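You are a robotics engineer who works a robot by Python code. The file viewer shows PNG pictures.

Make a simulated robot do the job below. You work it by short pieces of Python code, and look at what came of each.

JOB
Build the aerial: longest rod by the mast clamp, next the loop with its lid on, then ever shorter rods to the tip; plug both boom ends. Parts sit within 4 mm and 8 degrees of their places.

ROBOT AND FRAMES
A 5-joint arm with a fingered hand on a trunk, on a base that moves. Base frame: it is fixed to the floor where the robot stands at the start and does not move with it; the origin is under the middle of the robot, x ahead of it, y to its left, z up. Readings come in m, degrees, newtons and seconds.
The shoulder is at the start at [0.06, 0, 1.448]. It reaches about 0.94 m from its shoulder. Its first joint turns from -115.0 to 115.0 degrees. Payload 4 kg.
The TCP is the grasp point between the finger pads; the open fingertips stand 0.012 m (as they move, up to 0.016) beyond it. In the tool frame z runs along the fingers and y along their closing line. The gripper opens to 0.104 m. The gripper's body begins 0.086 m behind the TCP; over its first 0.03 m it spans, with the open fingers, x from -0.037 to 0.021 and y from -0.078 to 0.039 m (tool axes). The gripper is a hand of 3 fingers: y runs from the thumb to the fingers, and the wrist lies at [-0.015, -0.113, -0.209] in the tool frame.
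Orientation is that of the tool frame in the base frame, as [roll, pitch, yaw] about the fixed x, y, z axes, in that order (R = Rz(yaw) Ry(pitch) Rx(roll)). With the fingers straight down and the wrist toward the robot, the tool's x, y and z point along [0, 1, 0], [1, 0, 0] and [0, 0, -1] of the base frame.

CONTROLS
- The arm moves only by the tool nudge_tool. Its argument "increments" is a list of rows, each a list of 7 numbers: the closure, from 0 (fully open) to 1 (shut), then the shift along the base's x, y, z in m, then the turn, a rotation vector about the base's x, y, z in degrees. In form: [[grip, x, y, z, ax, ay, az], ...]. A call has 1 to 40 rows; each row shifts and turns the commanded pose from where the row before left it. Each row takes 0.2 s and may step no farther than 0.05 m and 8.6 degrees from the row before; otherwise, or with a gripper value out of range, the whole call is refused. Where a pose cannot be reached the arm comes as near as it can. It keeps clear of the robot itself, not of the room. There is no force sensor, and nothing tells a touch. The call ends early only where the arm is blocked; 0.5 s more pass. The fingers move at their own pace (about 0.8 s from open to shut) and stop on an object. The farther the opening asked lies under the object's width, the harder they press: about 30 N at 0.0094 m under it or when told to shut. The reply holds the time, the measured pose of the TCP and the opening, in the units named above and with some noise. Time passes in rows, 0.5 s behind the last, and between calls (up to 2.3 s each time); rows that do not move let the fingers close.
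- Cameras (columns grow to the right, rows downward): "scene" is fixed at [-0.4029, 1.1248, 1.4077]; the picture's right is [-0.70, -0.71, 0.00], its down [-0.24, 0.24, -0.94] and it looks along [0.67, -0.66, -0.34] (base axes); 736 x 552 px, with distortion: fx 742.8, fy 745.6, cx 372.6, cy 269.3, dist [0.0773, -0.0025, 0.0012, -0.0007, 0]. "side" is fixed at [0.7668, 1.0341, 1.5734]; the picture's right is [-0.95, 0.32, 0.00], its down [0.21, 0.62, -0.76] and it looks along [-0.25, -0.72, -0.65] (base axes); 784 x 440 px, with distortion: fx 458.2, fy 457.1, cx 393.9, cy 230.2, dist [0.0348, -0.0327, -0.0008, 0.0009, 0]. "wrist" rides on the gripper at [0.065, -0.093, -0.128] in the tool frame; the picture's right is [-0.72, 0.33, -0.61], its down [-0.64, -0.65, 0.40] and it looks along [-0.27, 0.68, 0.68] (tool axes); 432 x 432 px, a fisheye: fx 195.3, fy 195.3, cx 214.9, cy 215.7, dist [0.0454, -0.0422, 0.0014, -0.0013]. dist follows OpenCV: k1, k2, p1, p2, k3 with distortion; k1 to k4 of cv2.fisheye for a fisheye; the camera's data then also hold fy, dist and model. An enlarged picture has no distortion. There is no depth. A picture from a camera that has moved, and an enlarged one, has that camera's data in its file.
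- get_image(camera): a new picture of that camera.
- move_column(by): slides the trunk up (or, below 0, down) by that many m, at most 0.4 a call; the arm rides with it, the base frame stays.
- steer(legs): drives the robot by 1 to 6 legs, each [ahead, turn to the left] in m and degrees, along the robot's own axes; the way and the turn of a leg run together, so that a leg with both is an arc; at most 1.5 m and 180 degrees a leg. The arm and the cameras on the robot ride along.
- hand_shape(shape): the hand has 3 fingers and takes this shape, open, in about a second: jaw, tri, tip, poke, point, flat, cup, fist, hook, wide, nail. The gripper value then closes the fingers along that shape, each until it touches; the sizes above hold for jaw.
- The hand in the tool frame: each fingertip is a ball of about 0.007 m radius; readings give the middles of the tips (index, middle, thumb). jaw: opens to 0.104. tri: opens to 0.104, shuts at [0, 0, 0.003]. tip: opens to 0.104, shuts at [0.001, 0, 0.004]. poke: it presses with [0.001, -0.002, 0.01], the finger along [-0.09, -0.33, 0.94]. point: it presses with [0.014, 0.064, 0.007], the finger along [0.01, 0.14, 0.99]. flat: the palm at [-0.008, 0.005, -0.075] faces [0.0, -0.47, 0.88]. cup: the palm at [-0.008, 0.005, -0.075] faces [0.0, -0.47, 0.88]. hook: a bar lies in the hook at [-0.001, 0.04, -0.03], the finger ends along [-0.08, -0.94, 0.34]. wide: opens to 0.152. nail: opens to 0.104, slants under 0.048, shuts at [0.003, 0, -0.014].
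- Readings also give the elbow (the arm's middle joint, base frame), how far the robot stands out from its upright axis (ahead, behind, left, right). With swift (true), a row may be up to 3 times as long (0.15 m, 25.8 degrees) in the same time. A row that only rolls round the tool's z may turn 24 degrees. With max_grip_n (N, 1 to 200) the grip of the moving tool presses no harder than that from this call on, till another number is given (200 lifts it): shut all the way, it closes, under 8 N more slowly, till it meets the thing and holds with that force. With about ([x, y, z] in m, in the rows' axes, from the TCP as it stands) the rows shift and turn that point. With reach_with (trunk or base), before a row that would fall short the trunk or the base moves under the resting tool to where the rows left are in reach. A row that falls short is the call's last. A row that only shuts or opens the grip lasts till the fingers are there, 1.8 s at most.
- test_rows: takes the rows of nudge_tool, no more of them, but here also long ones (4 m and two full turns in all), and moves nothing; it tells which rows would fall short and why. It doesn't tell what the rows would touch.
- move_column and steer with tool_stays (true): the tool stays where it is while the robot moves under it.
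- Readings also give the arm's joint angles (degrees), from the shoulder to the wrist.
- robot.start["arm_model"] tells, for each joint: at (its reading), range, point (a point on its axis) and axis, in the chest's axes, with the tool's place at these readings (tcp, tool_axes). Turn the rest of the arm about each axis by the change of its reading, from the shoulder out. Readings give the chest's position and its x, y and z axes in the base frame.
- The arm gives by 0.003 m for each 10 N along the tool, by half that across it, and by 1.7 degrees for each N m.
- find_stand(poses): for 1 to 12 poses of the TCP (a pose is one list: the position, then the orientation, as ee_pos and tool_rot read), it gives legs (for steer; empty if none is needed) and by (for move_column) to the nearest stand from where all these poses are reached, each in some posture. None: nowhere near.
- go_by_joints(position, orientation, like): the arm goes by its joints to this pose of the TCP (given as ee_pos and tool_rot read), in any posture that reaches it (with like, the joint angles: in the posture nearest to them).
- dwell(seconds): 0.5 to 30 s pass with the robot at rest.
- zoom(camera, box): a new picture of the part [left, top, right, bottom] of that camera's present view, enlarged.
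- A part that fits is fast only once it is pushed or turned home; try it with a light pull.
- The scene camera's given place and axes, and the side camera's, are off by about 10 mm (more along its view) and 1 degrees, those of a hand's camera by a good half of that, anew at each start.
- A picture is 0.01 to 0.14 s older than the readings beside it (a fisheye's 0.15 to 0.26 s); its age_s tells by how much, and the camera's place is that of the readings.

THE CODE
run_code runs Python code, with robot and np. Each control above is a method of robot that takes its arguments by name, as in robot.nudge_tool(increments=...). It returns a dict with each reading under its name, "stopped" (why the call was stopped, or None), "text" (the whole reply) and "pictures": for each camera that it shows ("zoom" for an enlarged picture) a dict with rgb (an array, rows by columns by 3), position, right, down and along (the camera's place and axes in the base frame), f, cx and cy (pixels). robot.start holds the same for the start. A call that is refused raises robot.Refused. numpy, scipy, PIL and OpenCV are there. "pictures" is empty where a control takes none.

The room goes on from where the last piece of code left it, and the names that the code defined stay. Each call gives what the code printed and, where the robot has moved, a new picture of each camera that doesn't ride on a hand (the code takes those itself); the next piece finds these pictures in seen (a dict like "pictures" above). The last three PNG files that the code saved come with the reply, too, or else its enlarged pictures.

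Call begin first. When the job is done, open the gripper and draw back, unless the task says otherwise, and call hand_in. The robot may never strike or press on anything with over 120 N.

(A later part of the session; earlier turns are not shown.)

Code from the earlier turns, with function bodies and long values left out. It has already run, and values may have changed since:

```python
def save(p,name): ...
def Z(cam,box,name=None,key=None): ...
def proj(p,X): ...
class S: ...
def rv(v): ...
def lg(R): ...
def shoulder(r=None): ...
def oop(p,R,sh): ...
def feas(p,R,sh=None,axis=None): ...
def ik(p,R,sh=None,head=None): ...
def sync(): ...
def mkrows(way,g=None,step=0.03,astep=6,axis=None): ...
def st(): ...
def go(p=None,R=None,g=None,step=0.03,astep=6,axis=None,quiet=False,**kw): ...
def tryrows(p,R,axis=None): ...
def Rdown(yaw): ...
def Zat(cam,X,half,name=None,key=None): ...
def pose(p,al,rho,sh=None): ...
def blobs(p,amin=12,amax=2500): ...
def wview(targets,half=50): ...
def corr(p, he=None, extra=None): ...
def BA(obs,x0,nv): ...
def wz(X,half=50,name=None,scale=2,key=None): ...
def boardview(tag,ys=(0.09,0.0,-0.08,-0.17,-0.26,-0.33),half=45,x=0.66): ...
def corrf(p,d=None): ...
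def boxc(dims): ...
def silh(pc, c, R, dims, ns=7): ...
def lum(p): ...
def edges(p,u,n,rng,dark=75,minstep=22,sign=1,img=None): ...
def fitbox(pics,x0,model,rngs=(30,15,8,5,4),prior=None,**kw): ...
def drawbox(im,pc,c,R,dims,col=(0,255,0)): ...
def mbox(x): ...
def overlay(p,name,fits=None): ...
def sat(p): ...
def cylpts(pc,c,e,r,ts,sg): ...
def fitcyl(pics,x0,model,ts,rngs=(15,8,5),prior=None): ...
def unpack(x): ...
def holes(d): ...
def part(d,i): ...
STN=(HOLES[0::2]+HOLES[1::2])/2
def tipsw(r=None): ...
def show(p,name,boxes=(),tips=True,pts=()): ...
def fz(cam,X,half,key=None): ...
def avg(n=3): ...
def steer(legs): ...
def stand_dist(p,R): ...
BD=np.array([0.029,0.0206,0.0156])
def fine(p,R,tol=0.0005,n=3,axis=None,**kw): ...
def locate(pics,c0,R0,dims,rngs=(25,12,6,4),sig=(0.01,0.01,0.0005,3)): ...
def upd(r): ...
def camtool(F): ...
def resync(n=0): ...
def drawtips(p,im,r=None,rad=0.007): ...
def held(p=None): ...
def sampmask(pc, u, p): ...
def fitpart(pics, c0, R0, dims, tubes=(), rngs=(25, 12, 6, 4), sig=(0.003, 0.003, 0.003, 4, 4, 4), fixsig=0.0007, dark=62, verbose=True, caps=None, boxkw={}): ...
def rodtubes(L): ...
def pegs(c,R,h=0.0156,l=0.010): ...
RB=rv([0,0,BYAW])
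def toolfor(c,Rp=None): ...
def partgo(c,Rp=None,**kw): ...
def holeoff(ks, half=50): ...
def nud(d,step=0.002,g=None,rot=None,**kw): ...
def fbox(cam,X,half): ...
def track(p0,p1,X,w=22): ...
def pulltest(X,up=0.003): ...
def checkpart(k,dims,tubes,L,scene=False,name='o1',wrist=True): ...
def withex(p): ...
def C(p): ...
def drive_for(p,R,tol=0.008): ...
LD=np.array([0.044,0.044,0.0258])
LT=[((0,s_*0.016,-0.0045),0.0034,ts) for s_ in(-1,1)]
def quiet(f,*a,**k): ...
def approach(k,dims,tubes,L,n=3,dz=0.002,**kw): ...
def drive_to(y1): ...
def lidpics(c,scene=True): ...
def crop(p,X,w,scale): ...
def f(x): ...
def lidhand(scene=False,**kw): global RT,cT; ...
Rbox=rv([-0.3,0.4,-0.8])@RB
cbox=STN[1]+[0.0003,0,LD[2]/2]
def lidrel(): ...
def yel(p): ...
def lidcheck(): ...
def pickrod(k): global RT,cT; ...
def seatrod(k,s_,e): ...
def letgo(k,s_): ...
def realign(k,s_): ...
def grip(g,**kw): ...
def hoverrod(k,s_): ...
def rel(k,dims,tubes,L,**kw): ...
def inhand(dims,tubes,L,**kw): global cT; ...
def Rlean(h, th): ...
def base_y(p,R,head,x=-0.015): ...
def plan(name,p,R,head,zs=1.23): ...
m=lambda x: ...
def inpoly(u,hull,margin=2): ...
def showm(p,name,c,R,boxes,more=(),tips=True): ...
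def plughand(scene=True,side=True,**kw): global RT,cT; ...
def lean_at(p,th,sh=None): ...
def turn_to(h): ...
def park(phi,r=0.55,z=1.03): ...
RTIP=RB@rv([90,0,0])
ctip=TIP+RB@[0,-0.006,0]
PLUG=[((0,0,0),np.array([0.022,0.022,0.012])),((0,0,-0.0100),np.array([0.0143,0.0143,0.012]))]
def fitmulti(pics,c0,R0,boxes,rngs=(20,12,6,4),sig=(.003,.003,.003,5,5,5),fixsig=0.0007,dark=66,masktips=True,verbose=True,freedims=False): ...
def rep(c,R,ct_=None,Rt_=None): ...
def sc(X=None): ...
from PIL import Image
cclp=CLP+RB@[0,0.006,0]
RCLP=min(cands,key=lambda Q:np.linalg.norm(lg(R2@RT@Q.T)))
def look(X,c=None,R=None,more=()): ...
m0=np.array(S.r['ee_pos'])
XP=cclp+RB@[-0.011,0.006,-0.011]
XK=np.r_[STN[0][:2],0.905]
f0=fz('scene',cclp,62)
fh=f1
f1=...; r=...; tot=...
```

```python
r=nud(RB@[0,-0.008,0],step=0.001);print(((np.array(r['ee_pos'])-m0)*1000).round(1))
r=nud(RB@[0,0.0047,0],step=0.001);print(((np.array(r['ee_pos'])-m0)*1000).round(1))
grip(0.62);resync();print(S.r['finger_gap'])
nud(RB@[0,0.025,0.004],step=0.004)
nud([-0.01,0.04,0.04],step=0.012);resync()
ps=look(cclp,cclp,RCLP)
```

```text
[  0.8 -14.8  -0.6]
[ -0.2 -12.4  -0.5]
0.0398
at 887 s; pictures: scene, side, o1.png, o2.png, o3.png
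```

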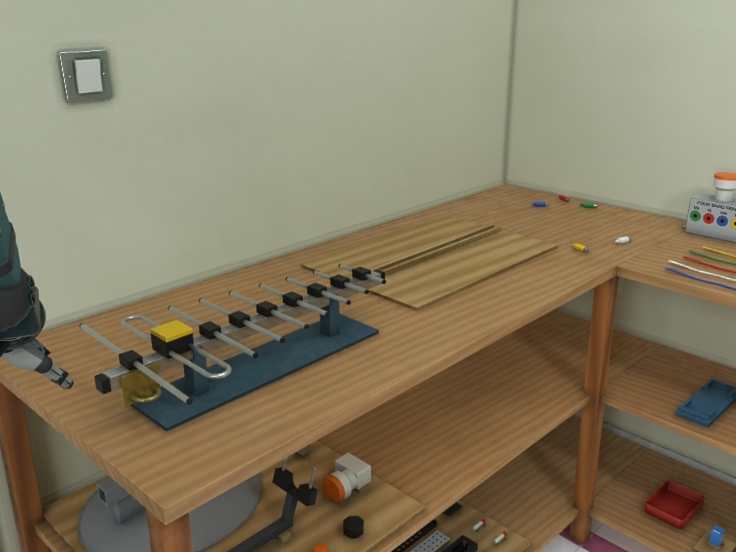

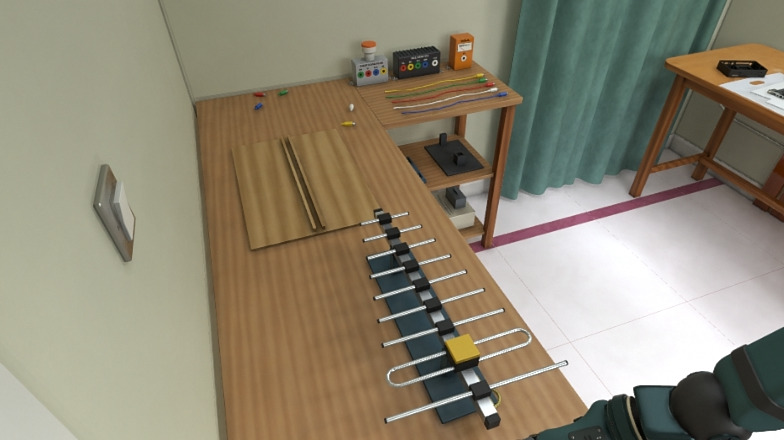

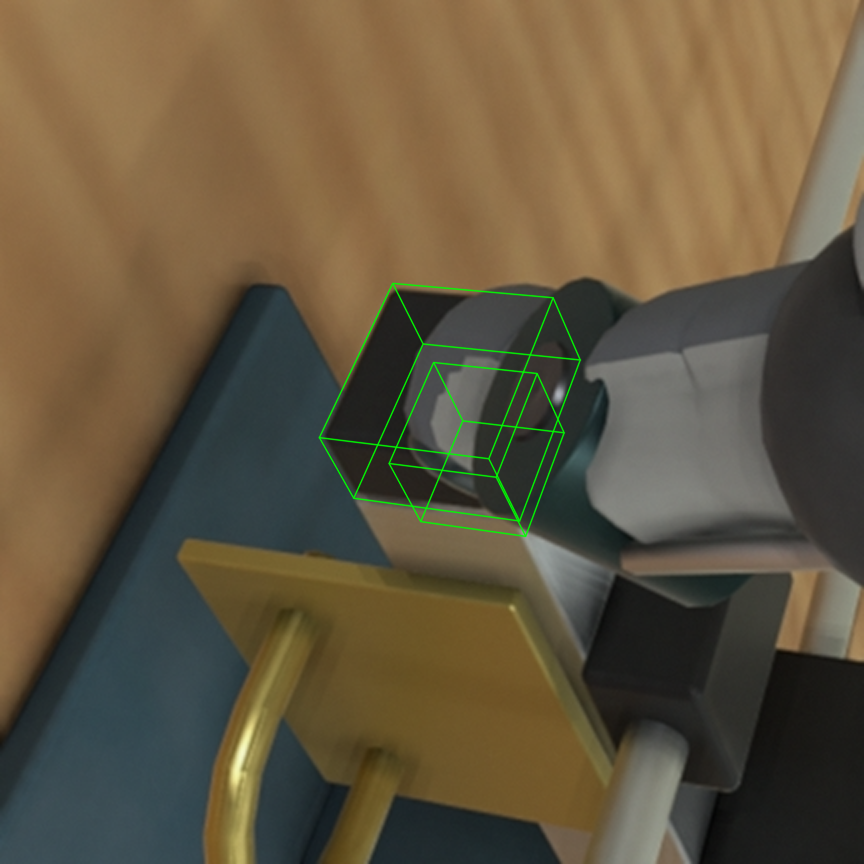

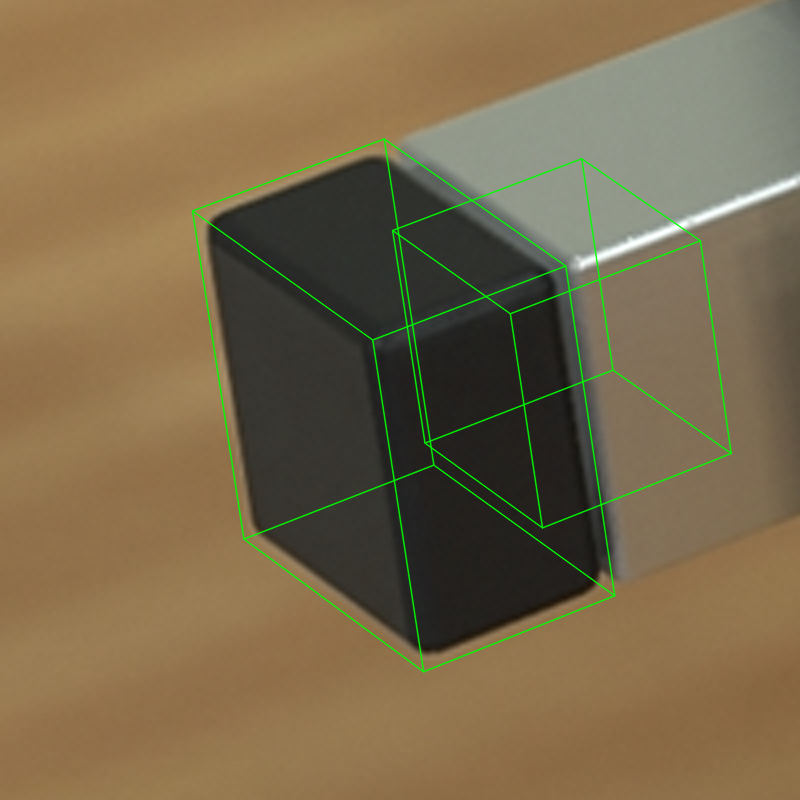

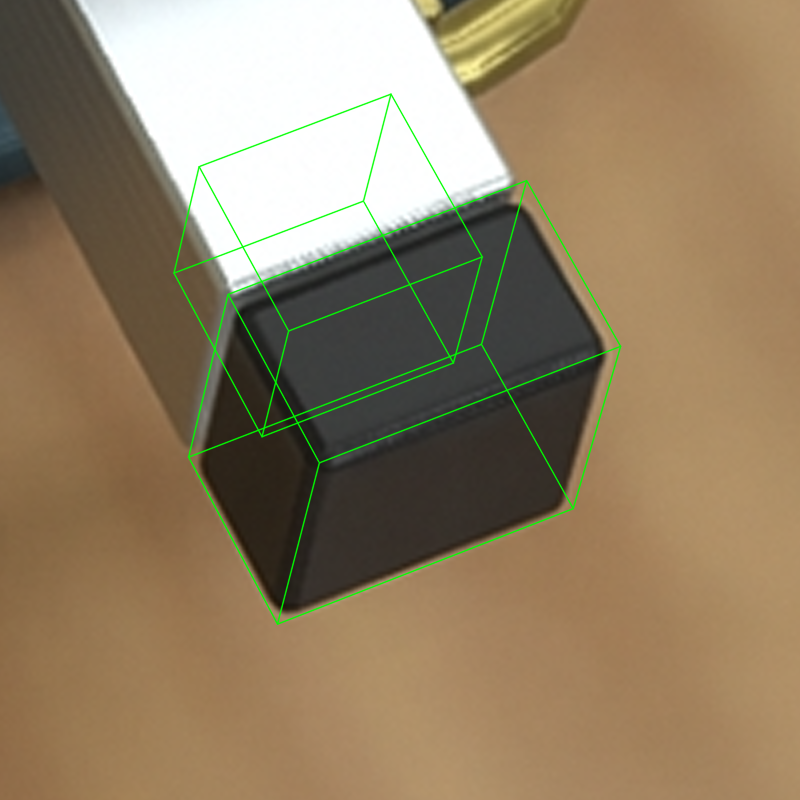

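```python
go(S.p+[-0.04,0.02,0.12],quiet=True);resync()
park(-25,r=0.5,z=1.12);grip(0.0);resync();print(S.p,S.r['finger_gap'])
a=Z('scene',[70,250,270,440]);b=Z('scene',[220,230,420,380]);c_=Z('side',[330,190,600,440])
save(a,'o1.png');save(b,'o2.png');save(c_,'o3.png')
```

```text
[0.4264 0.9101 1.1199] 0.0978
at 898 s; pictures: scene, side, o1.png, o2.png, o3.png
```

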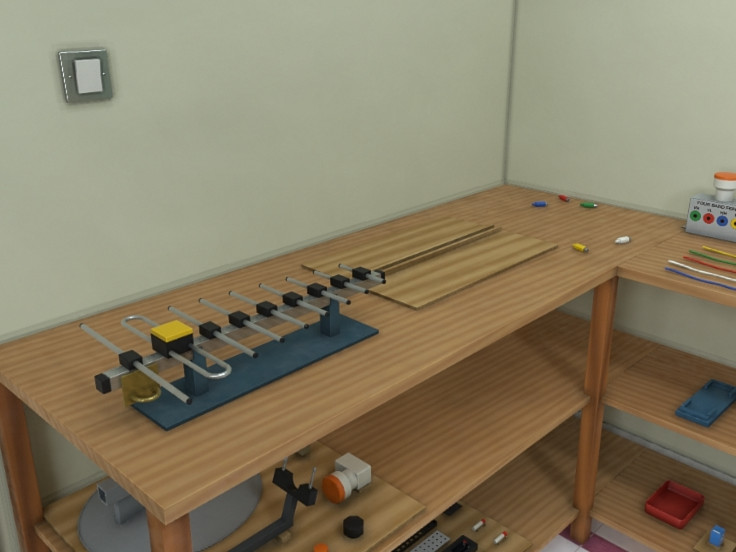

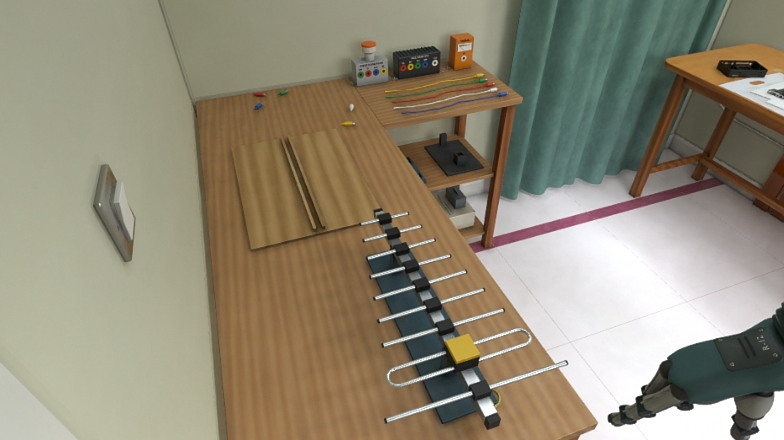

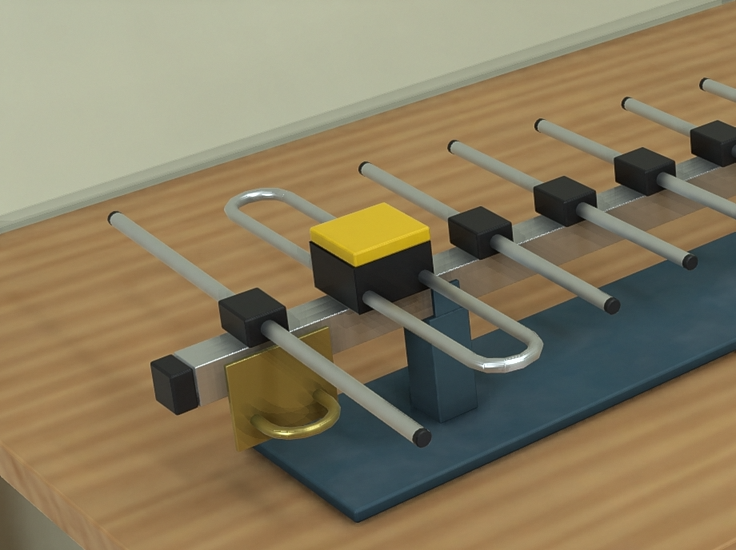

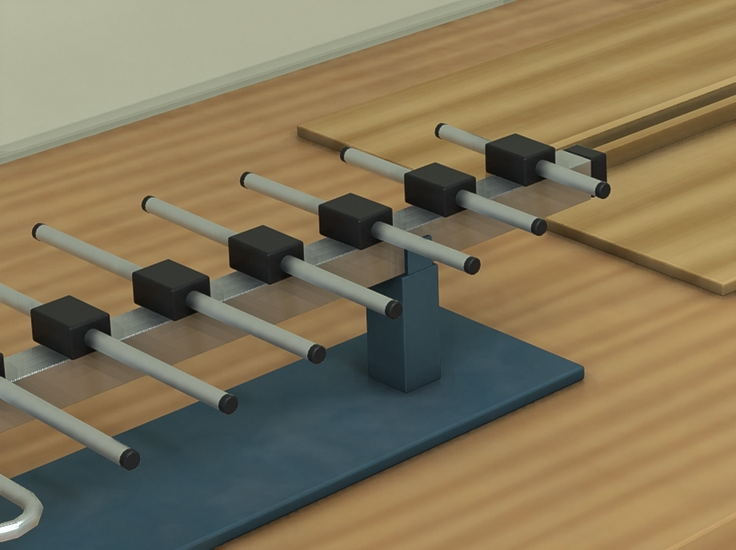

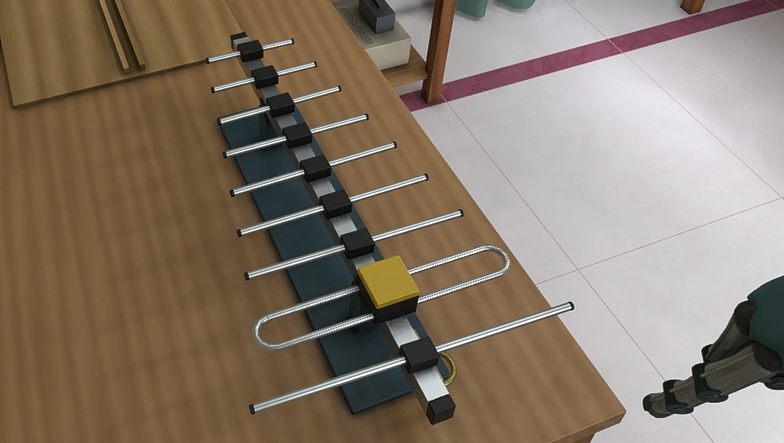

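```python
Ls={0:0.316,2:0.236,3:0.216,4:0.196,5:0.176,6:0.156,7:0.136,8:0.117}
for k,L in Ls.items():
    c0=STN[k]+[0,0,BD[2]/2+0.0002];ps=[fz('side',c0,66),fz('scene',c0,62)]
    c,R=fitpart(ps,c0,RB,BD,rodtubes(L),rngs=(12,6,4),verbose=False);print(k,L,((c-c0)*1000).round(1),lg(R@RB.T).round(1))
ps=[fz('side',cbox,66),fz('scene',cbox,62)]
cb,Rb=fitpart(ps,cbox,Rbox,LD,LT,rngs=(12,6,4),dark=80,verbose=False);print('loop',((cb-STN[1]-[0,0,LD[2]/2])*1000).round(1),lg(Rb@RB.T).round(1))
for nm,cc,Rr in(('tip',ctip,RTIP),('clamp',cclp,RCLP)):
    ps=[fz('side',cc,66),fz('scene',cc,62)];c,R=fitmulti(ps,cc,Rr,PLUG[:1],rngs=(8,5,4),dark=66,verbose=False,masktips=False);print(nm,((c-cc)*1000).round(1),lg(R@Rr.T).round(1))
for i,cam in enumerate(('scene','side')):
    n=np.asarray(robot.get_image(camera=cam)['pictures'][cam]['rgb']).astype(np.uint8);s0=np.asarray(robot.start['pictures'][cam]['rgb']).astype(np.uint8)
    Image.fromarray(np.vstack([s0,n])).save(f'o{i+1}.png')
save(crop(fz('scene',cbox+[0,0,0.012],62),cbox+[0,0,0.012],200,2),'o3.png')
```

```text
0 0.316 [ 0.5 -0.2 -0.2] [ 2.  -0.2 -1.8]
2 0.236 [ 0.2 -0.  -0.1] [ 2.1 -0.2 -1.1]
3 0.216 [ 0.1 -0.1 -0.1] [ 1.7 -0.1 -0. ]
4 0.196 [-0.1  0.1 -0.1] [ 1.7 -0.2  0.8]
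5 0.176 [-0.2  0.2 -0. ] [ 1.7 -0.3 -0.1]
6 0.156 [-0.4  0.2 -0. ] [ 1.8 -0.1  1.3]
7 0.136 [-0.4  0.3 -0.1] [ 1.4 -0.4  0.4]
8 0.117 [-0.6  0.5 -0. ] [ 1.1  0.  -1. ]
loop [ 0.8 -0.3 -0.3] [ 0.3  0.  -0.7]
tip [-0.9 -1.1  0.3] [-0.   2.4 -0.9]
clamp [ 0.1 -0.2 -0.1] [1.8 0.9 1.2]
at 916 s; pictures: o1.png, o2.png, o3.png
```

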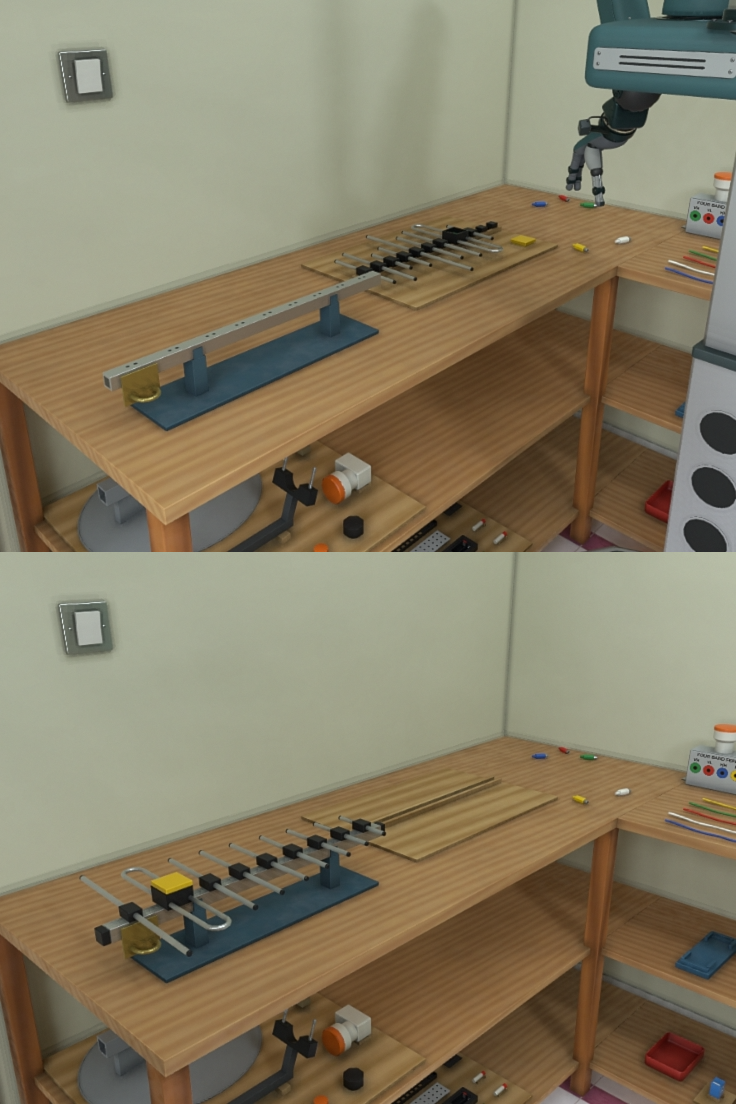

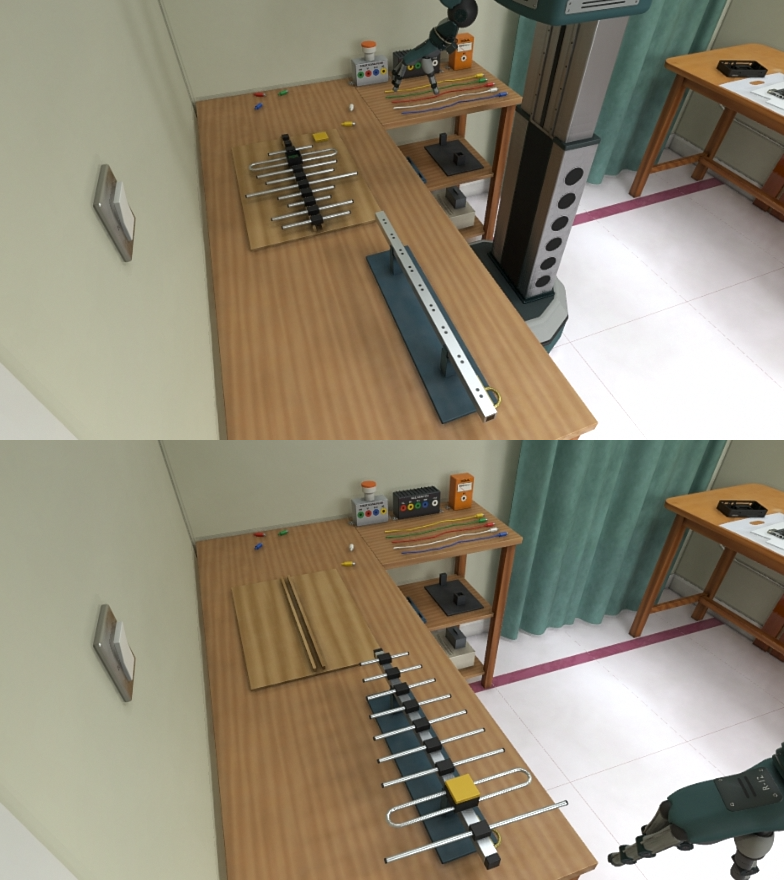

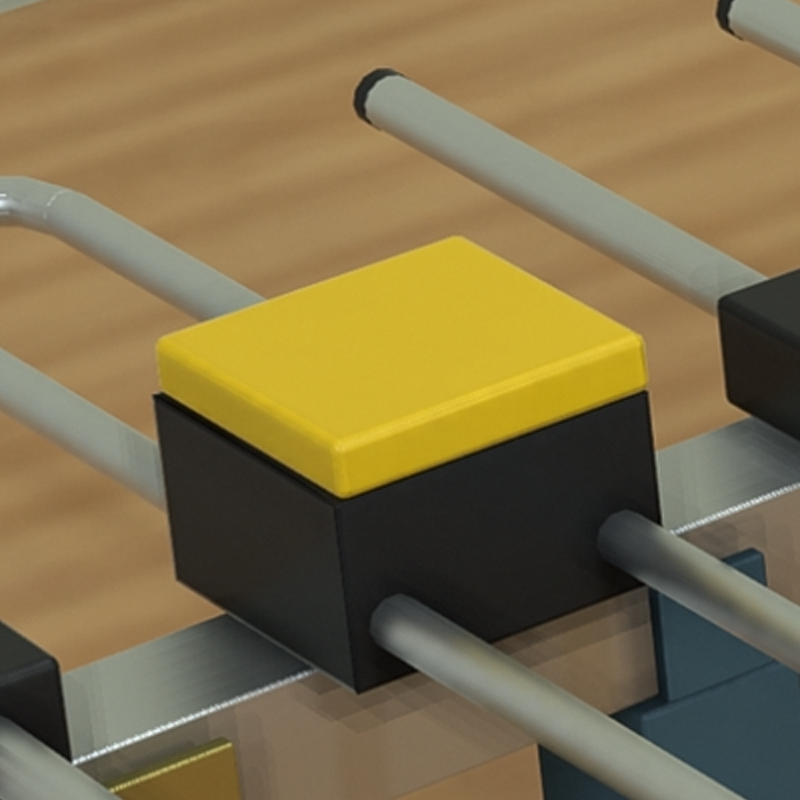

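Request:
hand_in()

```text
Handed in.
```

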